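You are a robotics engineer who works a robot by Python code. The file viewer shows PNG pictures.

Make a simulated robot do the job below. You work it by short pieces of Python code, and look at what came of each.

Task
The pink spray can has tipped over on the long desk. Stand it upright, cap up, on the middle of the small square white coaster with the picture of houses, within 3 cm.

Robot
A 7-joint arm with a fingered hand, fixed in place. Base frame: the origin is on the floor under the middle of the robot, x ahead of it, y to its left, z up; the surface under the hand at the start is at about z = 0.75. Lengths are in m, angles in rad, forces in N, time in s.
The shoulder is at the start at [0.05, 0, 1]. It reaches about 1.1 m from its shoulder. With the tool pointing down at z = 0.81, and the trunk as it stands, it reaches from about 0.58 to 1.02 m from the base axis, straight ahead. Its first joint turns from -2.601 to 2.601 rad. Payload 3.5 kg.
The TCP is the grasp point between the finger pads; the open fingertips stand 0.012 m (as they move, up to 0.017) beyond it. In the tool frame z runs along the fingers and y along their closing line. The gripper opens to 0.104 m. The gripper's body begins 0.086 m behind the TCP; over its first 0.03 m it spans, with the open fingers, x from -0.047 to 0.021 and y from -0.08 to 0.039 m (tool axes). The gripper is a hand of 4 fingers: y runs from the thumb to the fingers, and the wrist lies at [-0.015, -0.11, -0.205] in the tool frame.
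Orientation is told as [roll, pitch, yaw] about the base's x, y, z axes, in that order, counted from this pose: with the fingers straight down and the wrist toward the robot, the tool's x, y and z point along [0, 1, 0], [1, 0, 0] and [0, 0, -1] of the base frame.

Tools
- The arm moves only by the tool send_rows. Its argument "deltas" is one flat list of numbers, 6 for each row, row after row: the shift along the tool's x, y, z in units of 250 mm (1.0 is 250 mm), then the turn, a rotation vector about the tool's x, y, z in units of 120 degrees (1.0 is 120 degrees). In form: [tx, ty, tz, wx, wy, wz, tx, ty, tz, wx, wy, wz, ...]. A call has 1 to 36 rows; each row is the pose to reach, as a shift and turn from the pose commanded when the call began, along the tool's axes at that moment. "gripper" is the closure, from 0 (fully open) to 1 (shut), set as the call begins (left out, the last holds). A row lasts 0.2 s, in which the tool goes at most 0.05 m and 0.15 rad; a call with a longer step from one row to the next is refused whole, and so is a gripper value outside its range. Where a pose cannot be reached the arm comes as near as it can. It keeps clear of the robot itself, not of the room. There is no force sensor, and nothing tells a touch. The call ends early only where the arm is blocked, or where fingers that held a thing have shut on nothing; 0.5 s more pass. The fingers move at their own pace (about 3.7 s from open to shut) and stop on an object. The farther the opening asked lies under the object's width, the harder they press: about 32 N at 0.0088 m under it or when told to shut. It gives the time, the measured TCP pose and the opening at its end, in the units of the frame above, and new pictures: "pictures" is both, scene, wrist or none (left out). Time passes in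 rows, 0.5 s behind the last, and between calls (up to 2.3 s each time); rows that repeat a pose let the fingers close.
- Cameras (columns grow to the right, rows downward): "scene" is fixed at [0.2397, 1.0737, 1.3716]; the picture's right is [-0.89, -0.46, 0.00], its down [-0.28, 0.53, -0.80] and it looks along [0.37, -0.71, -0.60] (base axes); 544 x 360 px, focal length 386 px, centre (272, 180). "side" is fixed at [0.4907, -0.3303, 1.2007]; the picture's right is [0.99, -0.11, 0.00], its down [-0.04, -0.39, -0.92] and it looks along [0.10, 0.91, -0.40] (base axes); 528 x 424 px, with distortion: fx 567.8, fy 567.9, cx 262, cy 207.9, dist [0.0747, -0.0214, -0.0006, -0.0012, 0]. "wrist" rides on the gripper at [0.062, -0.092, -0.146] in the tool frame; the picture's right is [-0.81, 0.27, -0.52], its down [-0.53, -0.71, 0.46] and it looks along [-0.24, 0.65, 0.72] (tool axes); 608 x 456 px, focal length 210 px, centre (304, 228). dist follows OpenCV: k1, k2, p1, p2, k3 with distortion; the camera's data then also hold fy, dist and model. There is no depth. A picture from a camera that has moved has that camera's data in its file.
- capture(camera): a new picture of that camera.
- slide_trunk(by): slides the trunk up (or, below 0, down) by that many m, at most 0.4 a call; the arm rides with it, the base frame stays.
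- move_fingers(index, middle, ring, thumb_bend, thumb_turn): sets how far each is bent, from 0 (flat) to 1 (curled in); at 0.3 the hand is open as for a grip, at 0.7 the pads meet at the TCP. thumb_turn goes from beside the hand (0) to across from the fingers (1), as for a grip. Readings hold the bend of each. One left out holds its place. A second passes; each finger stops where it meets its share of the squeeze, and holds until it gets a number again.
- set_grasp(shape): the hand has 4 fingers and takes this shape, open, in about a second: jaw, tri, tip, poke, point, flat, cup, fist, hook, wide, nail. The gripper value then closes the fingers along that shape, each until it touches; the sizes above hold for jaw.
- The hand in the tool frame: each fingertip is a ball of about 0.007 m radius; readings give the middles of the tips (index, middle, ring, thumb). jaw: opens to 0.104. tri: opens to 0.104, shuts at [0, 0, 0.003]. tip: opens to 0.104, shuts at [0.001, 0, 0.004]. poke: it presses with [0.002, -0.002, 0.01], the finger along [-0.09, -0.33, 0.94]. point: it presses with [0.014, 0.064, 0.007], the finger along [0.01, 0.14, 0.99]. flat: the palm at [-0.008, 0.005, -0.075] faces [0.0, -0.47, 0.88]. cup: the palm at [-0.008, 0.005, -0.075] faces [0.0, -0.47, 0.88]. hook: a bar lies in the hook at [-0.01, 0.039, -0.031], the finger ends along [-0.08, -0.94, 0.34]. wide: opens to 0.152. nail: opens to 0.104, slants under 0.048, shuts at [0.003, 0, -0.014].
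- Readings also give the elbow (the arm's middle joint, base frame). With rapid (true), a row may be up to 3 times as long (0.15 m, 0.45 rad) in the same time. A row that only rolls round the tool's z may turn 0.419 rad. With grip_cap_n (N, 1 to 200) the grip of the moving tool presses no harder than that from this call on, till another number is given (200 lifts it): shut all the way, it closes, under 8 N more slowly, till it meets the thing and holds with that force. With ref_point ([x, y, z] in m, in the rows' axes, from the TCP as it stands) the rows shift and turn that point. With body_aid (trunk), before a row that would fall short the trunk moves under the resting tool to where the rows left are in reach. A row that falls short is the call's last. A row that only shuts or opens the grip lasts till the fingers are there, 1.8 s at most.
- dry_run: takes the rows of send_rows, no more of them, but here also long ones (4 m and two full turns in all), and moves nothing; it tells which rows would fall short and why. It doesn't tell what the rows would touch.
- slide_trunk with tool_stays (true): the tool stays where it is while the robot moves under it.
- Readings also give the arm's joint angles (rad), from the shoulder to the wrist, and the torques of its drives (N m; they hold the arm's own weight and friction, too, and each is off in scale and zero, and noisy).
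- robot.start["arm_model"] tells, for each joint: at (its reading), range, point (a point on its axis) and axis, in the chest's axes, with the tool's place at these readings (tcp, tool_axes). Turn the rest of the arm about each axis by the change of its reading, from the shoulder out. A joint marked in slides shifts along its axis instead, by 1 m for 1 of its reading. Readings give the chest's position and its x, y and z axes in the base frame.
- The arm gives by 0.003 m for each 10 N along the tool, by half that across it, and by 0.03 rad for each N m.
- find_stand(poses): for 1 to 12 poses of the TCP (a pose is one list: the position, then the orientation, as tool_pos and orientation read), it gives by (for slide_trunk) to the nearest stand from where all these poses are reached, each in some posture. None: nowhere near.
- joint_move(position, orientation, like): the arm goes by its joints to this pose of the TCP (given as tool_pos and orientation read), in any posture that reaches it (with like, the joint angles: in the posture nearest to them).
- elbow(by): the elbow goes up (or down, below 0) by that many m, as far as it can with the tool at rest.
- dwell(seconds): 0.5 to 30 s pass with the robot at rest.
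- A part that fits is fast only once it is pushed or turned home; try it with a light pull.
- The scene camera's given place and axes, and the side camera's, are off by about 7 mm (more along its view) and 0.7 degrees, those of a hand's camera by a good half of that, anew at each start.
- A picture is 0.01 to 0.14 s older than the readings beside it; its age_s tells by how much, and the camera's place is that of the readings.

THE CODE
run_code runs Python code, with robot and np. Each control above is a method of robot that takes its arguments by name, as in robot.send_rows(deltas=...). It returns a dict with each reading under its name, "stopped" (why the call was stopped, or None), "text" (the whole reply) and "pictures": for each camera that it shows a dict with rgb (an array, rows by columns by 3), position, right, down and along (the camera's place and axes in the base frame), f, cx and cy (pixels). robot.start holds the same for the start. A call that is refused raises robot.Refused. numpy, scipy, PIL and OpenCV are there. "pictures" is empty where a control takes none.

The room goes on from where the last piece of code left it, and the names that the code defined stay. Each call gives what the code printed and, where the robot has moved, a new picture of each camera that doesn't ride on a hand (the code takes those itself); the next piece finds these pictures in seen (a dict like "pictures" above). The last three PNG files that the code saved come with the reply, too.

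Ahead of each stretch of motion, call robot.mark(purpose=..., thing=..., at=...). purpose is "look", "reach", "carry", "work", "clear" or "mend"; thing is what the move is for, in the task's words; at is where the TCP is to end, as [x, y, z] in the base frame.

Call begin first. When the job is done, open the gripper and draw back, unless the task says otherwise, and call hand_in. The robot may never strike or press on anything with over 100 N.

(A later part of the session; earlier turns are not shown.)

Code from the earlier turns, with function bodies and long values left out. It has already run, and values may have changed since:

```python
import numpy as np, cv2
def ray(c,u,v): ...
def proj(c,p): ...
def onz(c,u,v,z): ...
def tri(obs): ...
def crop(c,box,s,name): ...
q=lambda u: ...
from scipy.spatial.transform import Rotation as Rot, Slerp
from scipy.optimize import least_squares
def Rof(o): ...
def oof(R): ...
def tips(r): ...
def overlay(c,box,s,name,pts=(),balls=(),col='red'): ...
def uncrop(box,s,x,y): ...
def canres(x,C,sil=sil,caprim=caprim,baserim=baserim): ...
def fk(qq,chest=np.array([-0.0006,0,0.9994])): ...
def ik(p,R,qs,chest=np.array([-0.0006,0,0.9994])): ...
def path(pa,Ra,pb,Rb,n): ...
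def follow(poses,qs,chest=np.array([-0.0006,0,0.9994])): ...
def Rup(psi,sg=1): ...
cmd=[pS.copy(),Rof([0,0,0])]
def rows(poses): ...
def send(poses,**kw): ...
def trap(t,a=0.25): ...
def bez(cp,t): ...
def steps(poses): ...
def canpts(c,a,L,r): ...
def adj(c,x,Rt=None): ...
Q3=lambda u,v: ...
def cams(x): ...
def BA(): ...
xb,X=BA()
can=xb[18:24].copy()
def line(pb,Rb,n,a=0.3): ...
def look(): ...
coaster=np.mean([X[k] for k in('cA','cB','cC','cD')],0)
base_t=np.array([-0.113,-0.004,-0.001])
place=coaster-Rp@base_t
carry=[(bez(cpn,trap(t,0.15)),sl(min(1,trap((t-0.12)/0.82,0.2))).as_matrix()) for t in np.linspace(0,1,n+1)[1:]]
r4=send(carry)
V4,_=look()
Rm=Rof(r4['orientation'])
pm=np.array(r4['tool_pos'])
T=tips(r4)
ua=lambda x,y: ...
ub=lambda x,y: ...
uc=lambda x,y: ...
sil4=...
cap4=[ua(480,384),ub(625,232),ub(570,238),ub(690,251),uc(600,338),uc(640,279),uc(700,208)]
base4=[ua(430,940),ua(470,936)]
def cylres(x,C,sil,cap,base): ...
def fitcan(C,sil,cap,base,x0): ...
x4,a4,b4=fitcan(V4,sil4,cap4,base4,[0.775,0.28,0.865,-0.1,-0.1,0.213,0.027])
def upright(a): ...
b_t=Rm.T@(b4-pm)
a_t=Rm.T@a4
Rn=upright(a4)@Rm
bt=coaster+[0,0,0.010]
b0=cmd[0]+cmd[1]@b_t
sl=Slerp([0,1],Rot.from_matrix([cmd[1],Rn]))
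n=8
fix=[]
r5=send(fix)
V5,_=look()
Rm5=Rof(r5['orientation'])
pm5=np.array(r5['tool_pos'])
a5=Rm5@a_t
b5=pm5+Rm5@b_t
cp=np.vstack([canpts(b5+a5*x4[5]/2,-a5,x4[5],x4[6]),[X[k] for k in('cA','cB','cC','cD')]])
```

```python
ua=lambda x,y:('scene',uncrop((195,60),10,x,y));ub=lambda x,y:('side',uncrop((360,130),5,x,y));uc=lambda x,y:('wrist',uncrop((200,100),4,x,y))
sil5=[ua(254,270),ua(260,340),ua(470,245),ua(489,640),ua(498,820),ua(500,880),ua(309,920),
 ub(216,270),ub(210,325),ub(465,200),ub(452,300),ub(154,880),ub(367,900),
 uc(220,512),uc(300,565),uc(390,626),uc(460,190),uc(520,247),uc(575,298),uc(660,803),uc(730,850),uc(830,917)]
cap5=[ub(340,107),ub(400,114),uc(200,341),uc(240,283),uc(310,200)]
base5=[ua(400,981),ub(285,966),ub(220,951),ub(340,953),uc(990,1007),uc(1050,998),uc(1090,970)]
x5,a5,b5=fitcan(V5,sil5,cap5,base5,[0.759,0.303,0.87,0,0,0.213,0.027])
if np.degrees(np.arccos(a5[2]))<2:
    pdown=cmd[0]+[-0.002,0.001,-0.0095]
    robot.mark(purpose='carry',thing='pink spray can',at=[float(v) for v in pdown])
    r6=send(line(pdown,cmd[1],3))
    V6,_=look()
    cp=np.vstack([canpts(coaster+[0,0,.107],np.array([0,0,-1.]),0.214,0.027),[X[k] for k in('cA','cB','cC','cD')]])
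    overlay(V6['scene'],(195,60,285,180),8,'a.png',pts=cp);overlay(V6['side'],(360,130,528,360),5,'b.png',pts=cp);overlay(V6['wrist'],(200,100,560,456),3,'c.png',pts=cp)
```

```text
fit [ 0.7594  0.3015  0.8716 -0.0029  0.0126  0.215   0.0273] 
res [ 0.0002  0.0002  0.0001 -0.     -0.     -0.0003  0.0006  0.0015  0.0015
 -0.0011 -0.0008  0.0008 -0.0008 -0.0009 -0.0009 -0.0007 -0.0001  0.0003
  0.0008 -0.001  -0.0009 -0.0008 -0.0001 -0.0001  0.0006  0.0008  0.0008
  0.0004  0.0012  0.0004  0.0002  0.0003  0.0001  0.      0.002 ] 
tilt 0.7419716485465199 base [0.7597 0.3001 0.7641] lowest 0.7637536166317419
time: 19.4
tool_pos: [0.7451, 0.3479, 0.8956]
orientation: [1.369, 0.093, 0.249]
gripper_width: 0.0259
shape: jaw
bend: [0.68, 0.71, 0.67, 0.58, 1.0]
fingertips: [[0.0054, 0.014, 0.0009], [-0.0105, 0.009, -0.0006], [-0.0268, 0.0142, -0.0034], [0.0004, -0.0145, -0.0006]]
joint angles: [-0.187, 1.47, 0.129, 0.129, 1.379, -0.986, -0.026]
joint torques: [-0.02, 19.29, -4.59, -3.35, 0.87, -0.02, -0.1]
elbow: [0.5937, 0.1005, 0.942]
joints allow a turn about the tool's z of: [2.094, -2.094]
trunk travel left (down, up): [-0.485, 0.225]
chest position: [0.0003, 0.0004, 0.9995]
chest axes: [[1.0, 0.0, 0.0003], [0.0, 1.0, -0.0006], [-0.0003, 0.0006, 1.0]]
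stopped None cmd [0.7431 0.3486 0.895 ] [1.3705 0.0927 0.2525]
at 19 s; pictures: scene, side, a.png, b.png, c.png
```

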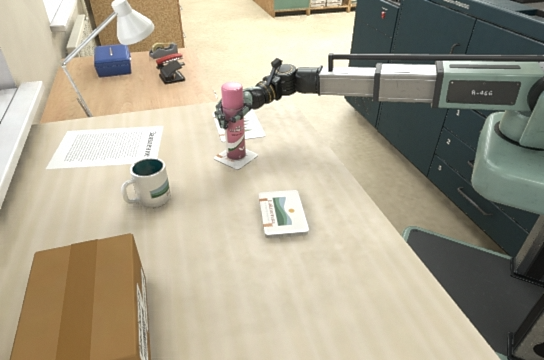

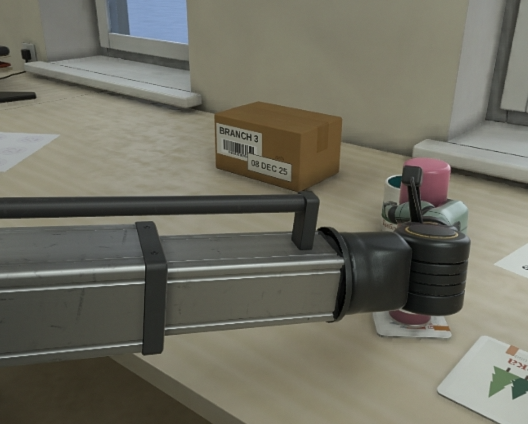

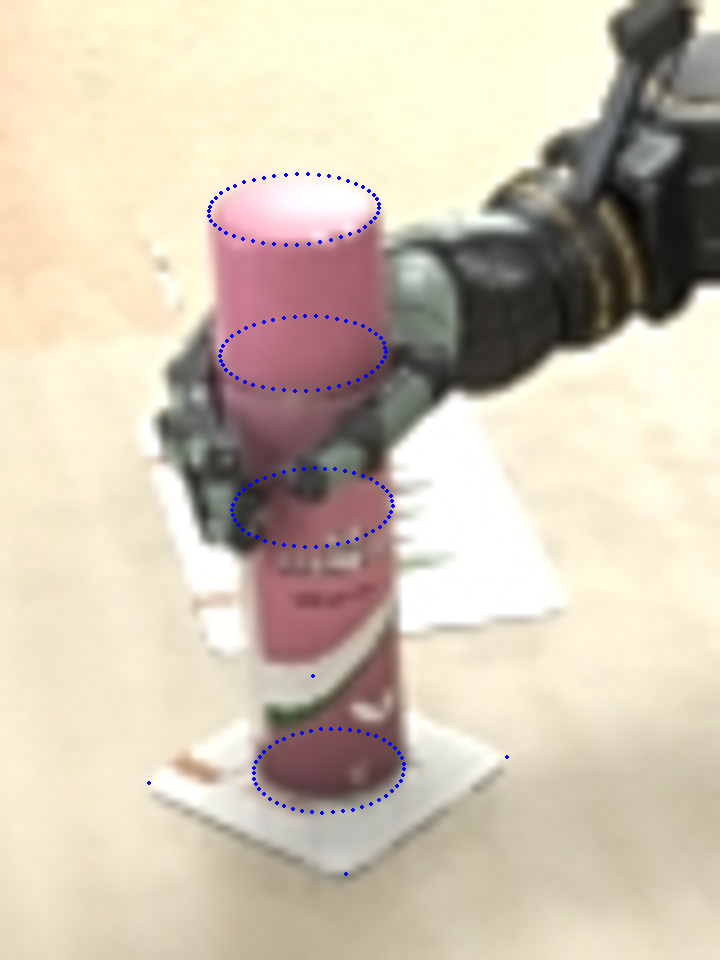

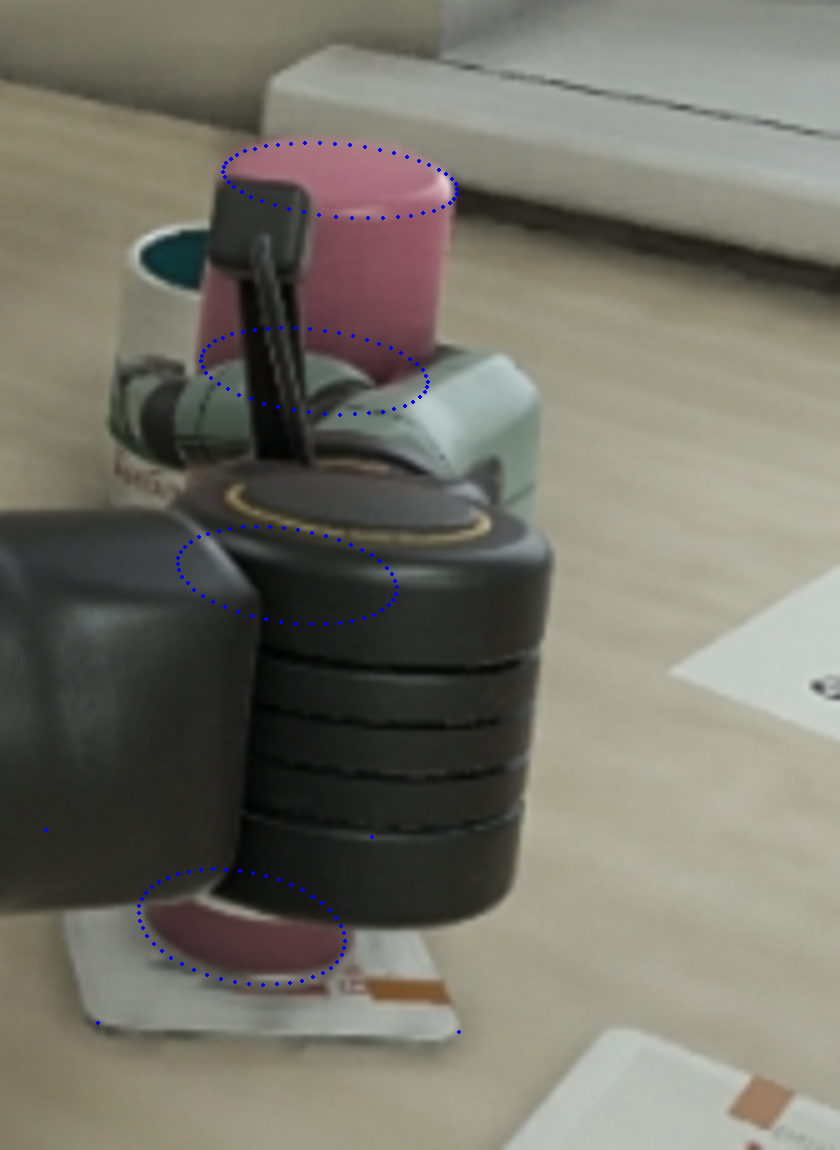

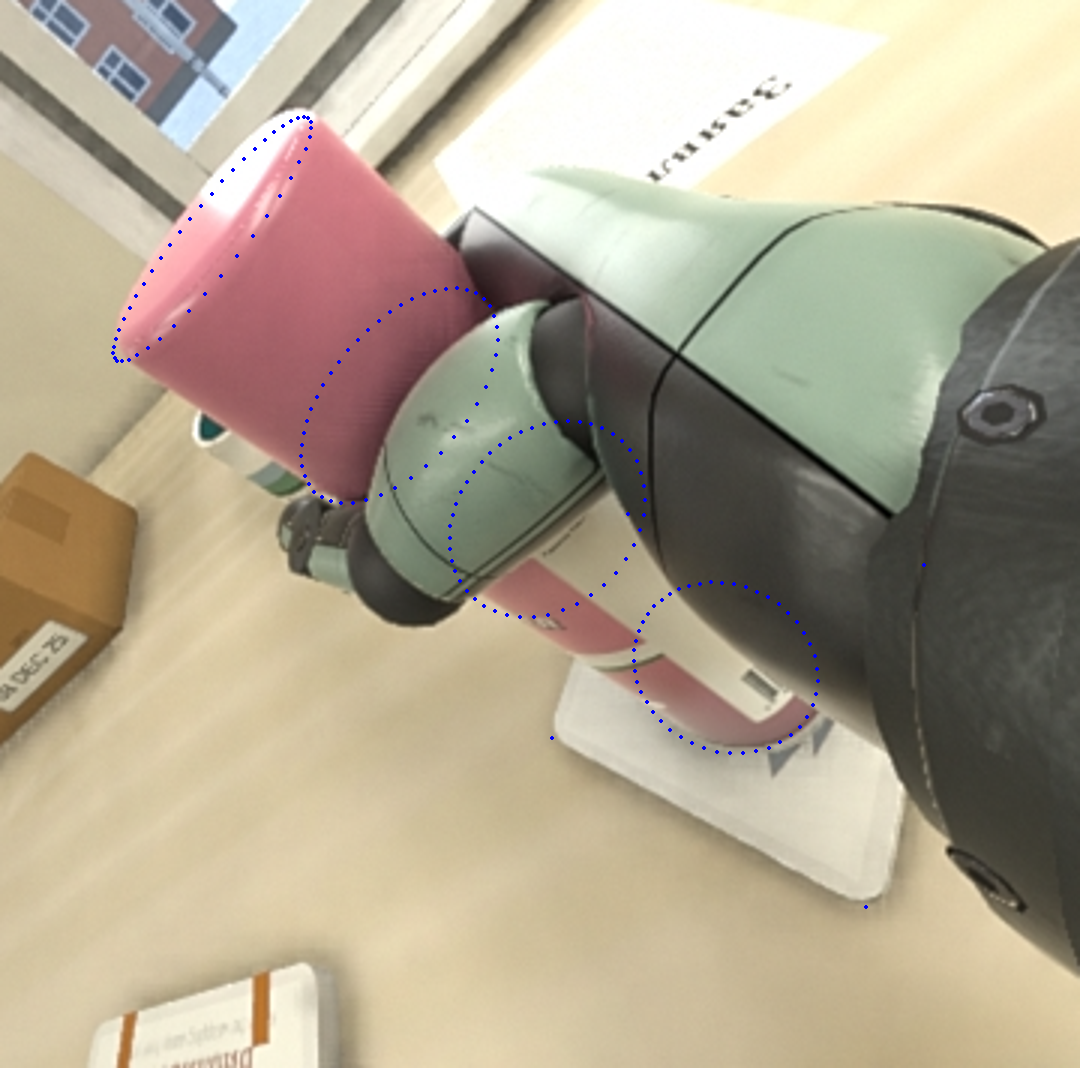

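```python
back=-cmd[1][:,2].copy();print(back)
pclear=cmd[0]+back*0.14+[0,0,0.04]
robot.mark(purpose='clear',thing='pink spray can',at=[float(v) for v in pclear])
r7=send([(cmd[0].copy(),cmd[1].copy())],gripper=0)
V7,_=look();T=tips(r7)
overlay(V7['scene'],(195,60,285,180),8,'a.png',pts=cp,balls=T);overlay(V7['side'],(360,130,528,360),5,'b.png',pts=cp,balls=T);overlay(V7['wrist'],(200,100,560,456),3,'c.png',pts=cp,balls=T)
```

```text
[ 0.2627 -0.9443  0.1981]
time: 22.0
tool_pos: [0.745, 0.3477, 0.8961]
orientation: [1.367, 0.094, 0.251]
gripper_width: 0.0983
shape: jaw
bend: [0.3, 0.3, 0.3, 0.34, 0.97]
fingertips: [[0.0057, 0.0585, 0.0025], [-0.0117, 0.0583, 0.0042], [-0.0262, 0.0594, 0.0006], [-0.0004, -0.0589, 0.0012]]
joint angles: [-0.188, 1.468, 0.129, 0.129, 1.377, -0.984, -0.026]
joint torques: [-0.04, 20.5, -4.19, -2.98, 1.09, -0.05, -0.01]
elbow: [0.5935, 0.1068, 0.9458]
joints allow a turn about the tool's z of: [2.094, -2.094]
trunk travel left (down, up): [-0.485, 0.225]
chest position: [0.0004, 0.0004, 0.9994]
chest axes: [[1.0, 0.0, 0.0002], [0.0, 1.0, -0.0006], [-0.0002, 0.0006, 1.0]]
stopped None cmd [0.7431 0.3486 0.895 ] [1.3705 0.0927 0.2525]
at 22 s; pictures: scene, side, a.png, b.png, c.png
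```

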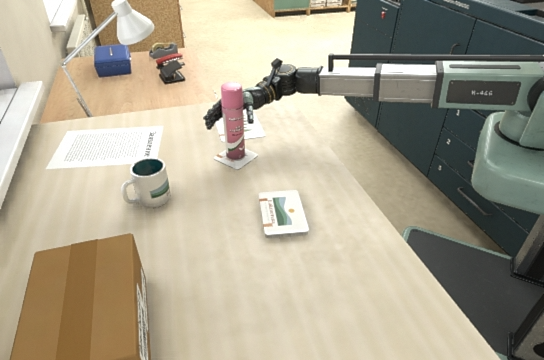

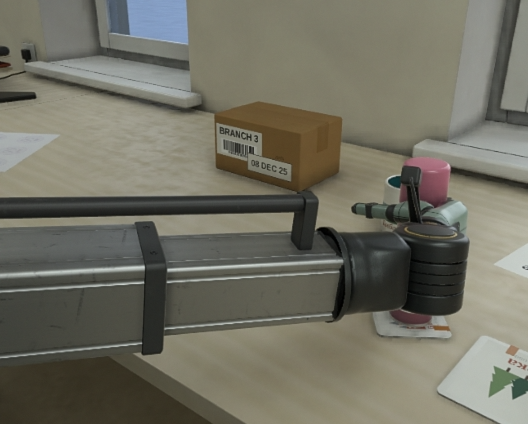

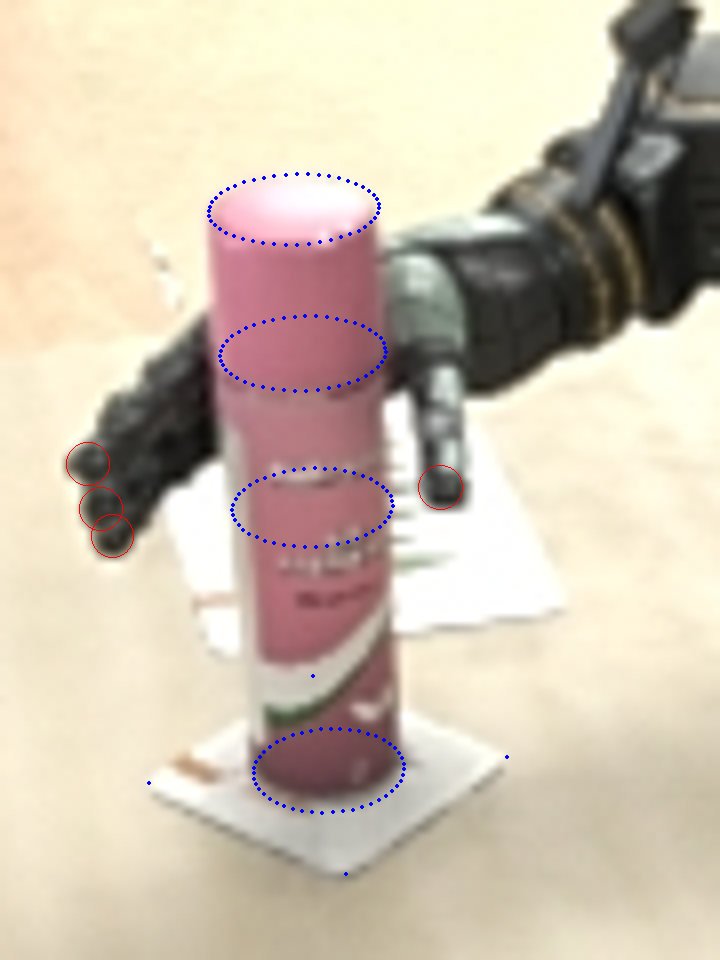

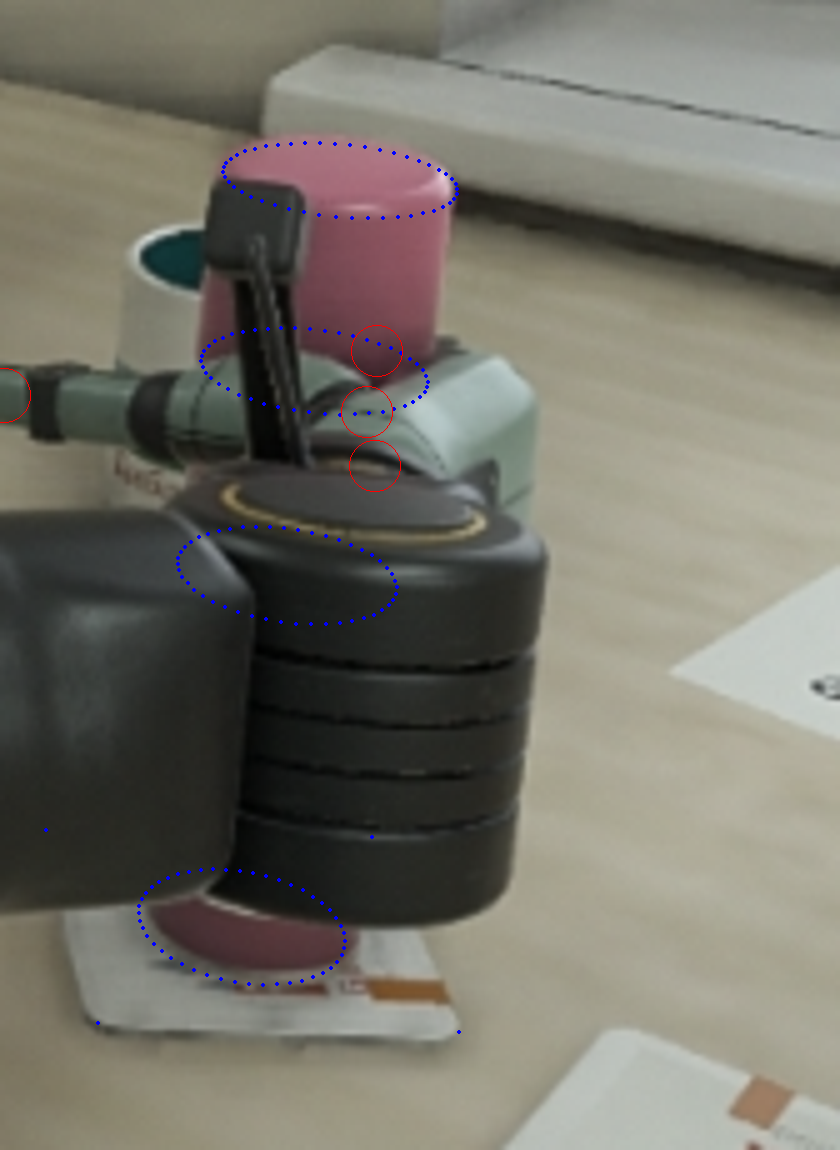

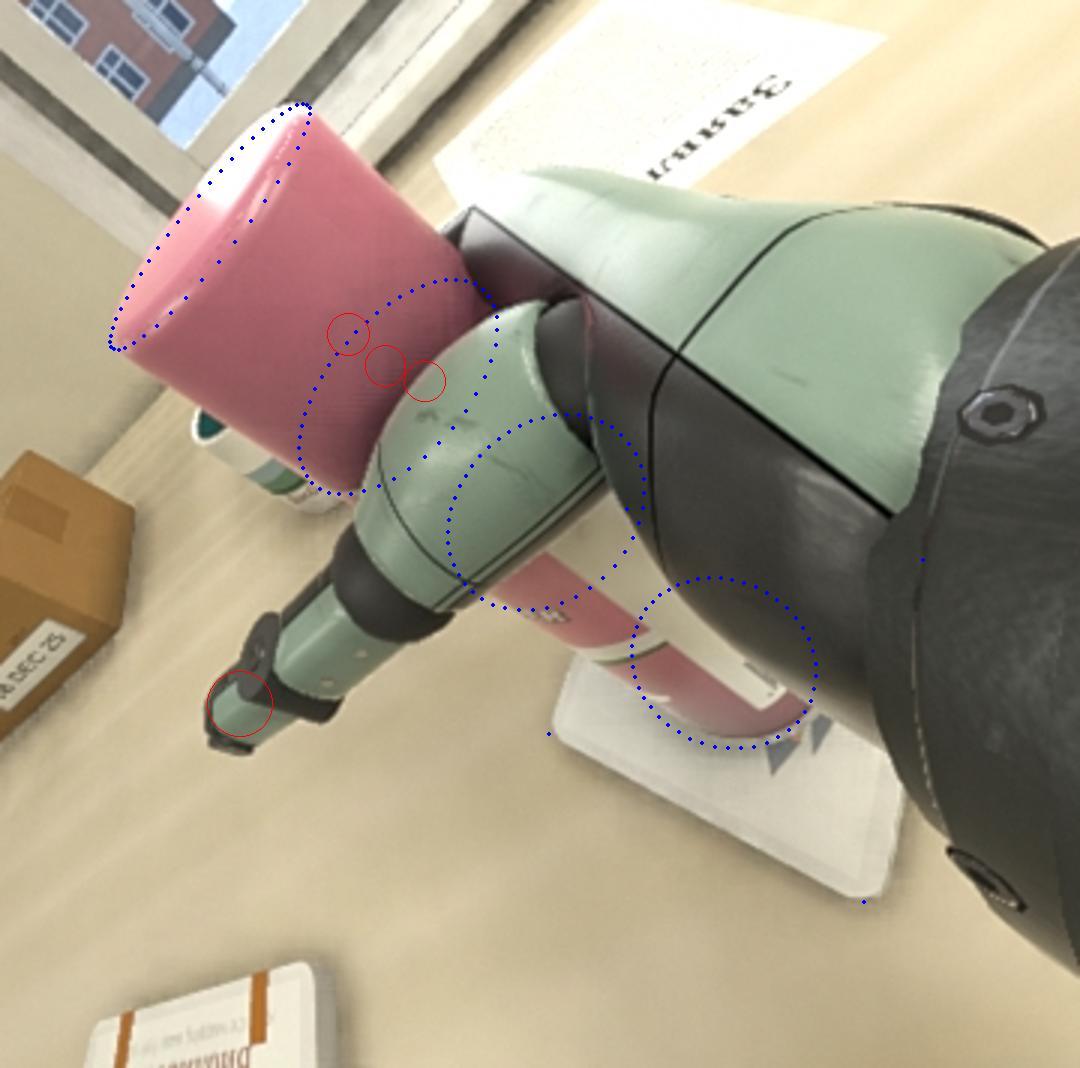

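```python
p0=cmd[0].copy();pclear=p0+back*0.19+[0,0,0.04]
ret=[(bez([p0,p0+back*0.07,p0+back*0.15,pclear],trap(t,0.35)),cmd[1].copy()) for t in np.linspace(0,1,11)[1:]]
d=robot.dry_run(deltas=rows(ret));print(d['text'],steps(ret))
if 'every row is in reach' in d['text']:
    robot.mark(purpose='clear',thing='pink spray can',at=[float(v) for v in pclear])
    r8=send(ret)
    V8,_=look()
    overlay(V8['scene'],(195,60,285,180),8,'a.png',pts=cp);overlay(V8['side'],(340,130,528,360),5,'b.png',pts=cp);overlay(V8['wrist'],(200,100,560,456),3,'c.png',pts=cp)
```

```text
every row is in reach
fingertips at the last pose, as now bent (base frame): [[0.85, 0.187, 0.972], [0.85, 0.185, 0.956], [0.851, 0.178, 0.941], [0.737, 0.156, 0.978]] (np.float64(0.032862414353189644), 0.0)
time: 24.5
tool_pos: [0.7957, 0.1668, 0.9731]
orientation: [1.367, 0.094, 0.251]
gripper_width: 0.0974
shape: jaw
bend: [0.3, 0.3, 0.3, 0.35, 0.97]
fingertips: [[0.0057, 0.0585, 0.0025], [-0.0117, 0.0583, 0.0042], [-0.0262, 0.0594, 0.0006], [0.0001, -0.06, 0.0012]]
joint angles: [0.082, 1.587, 0.147, 0.147, 1.337, -1.274, 0.037]
joint torques: [0.51, 21.67, 0.36, 0.7, 1.34, 0.03, -0.05]
elbow: [0.6407, -0.0509, 1.0096]
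joints allow a turn about the tool's z of: [1.571, -1.047]
trunk travel left (down, up): [-0.485, 0.225]
chest position: [0.0005, 0.0002, 0.9994]
chest axes: [[1.0, 0.0, 0.0001], [0.0, 1.0, -0.0004], [-0.0001, 0.0004, 1.0]]
stopped None cmd [0.793  0.1692 0.9726] [1.3705 0.0927 0.2525]
at 25 s; pictures: scene, side, a.png, b.png, c.png
```

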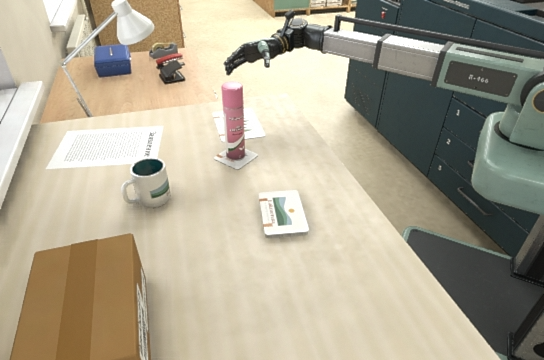

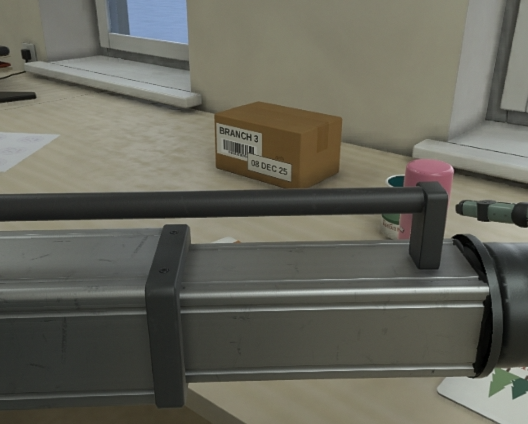

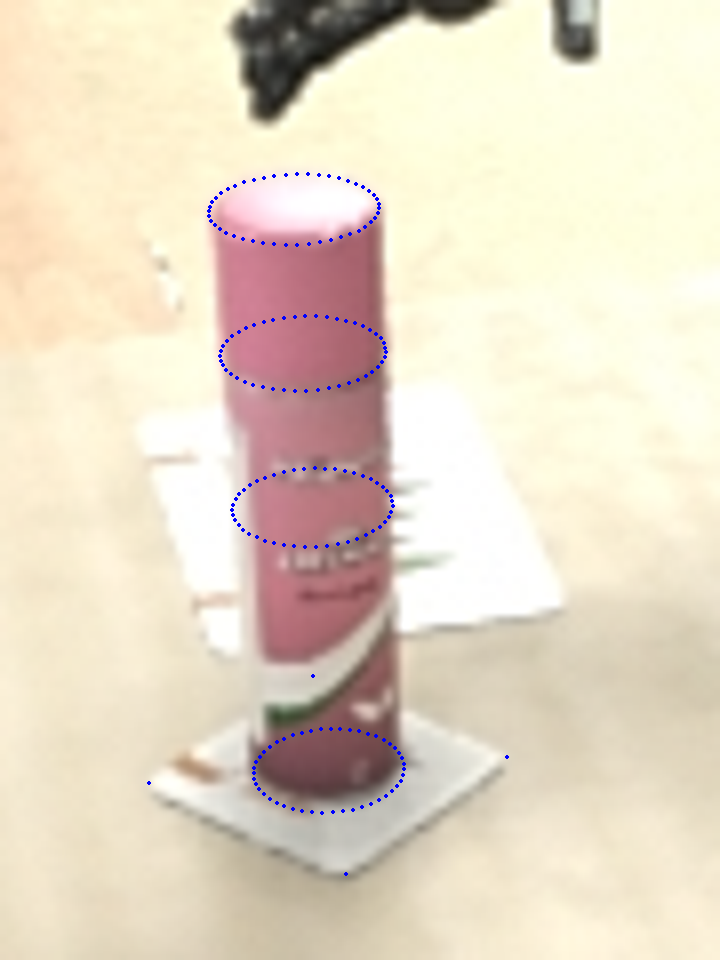

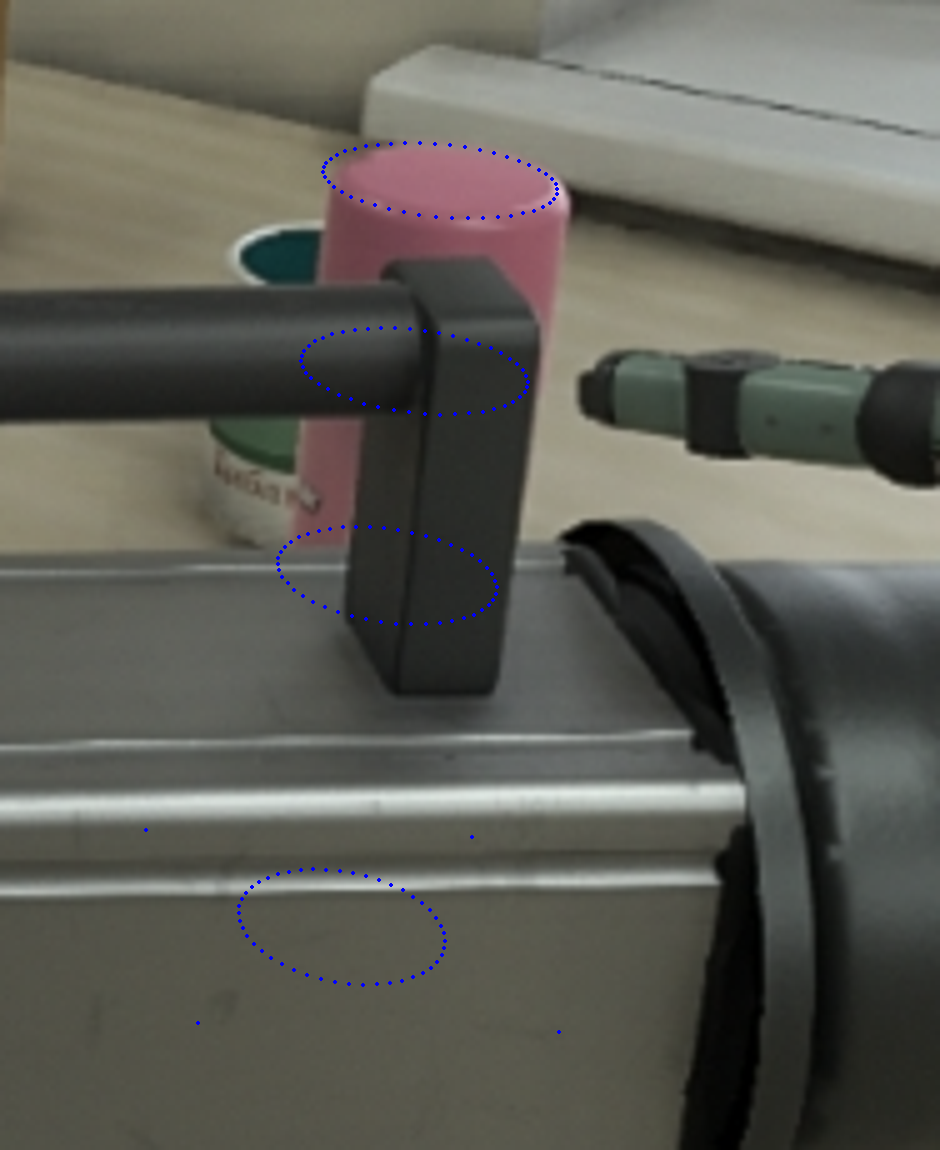

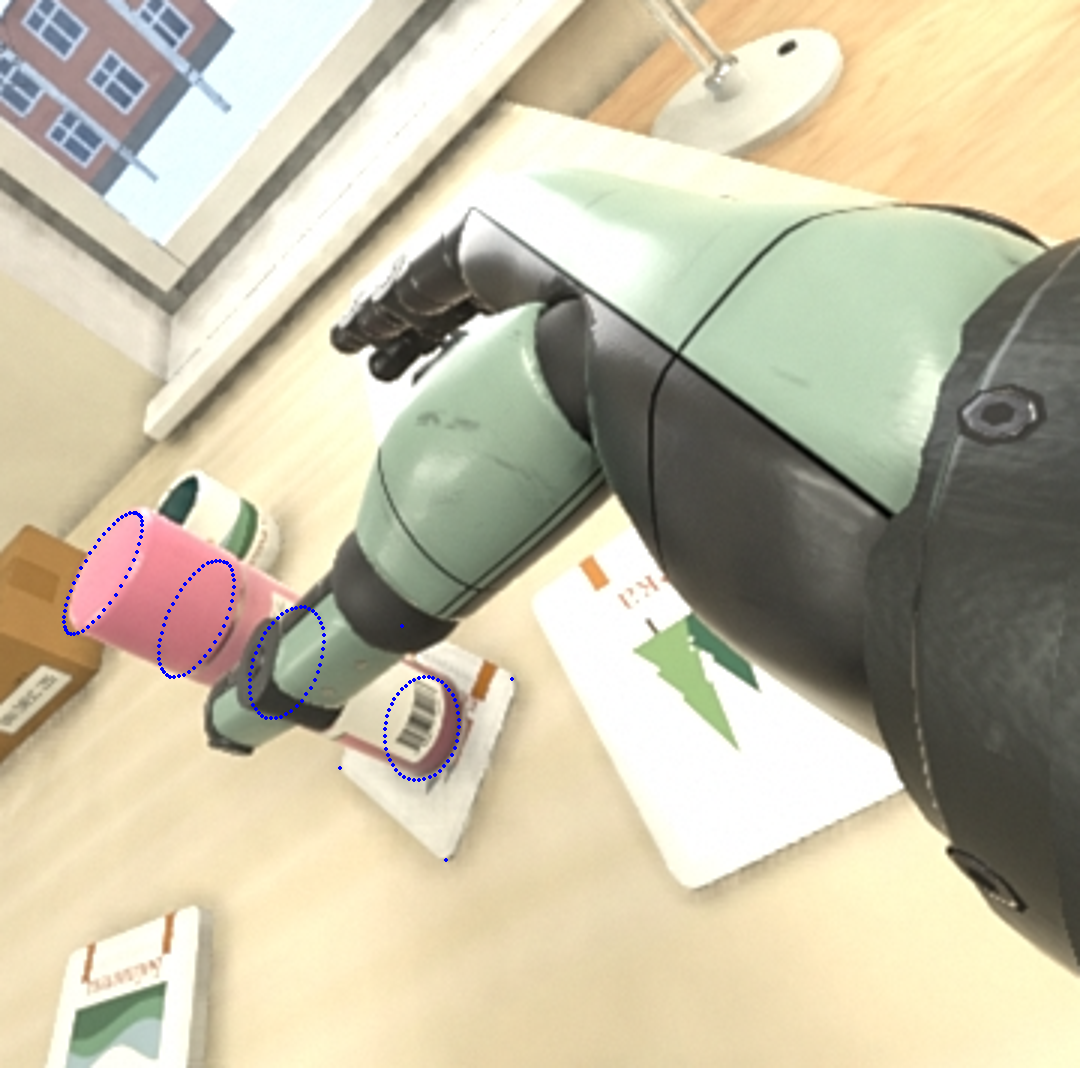

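Request:
hand_in()

```text
Handed in.
```

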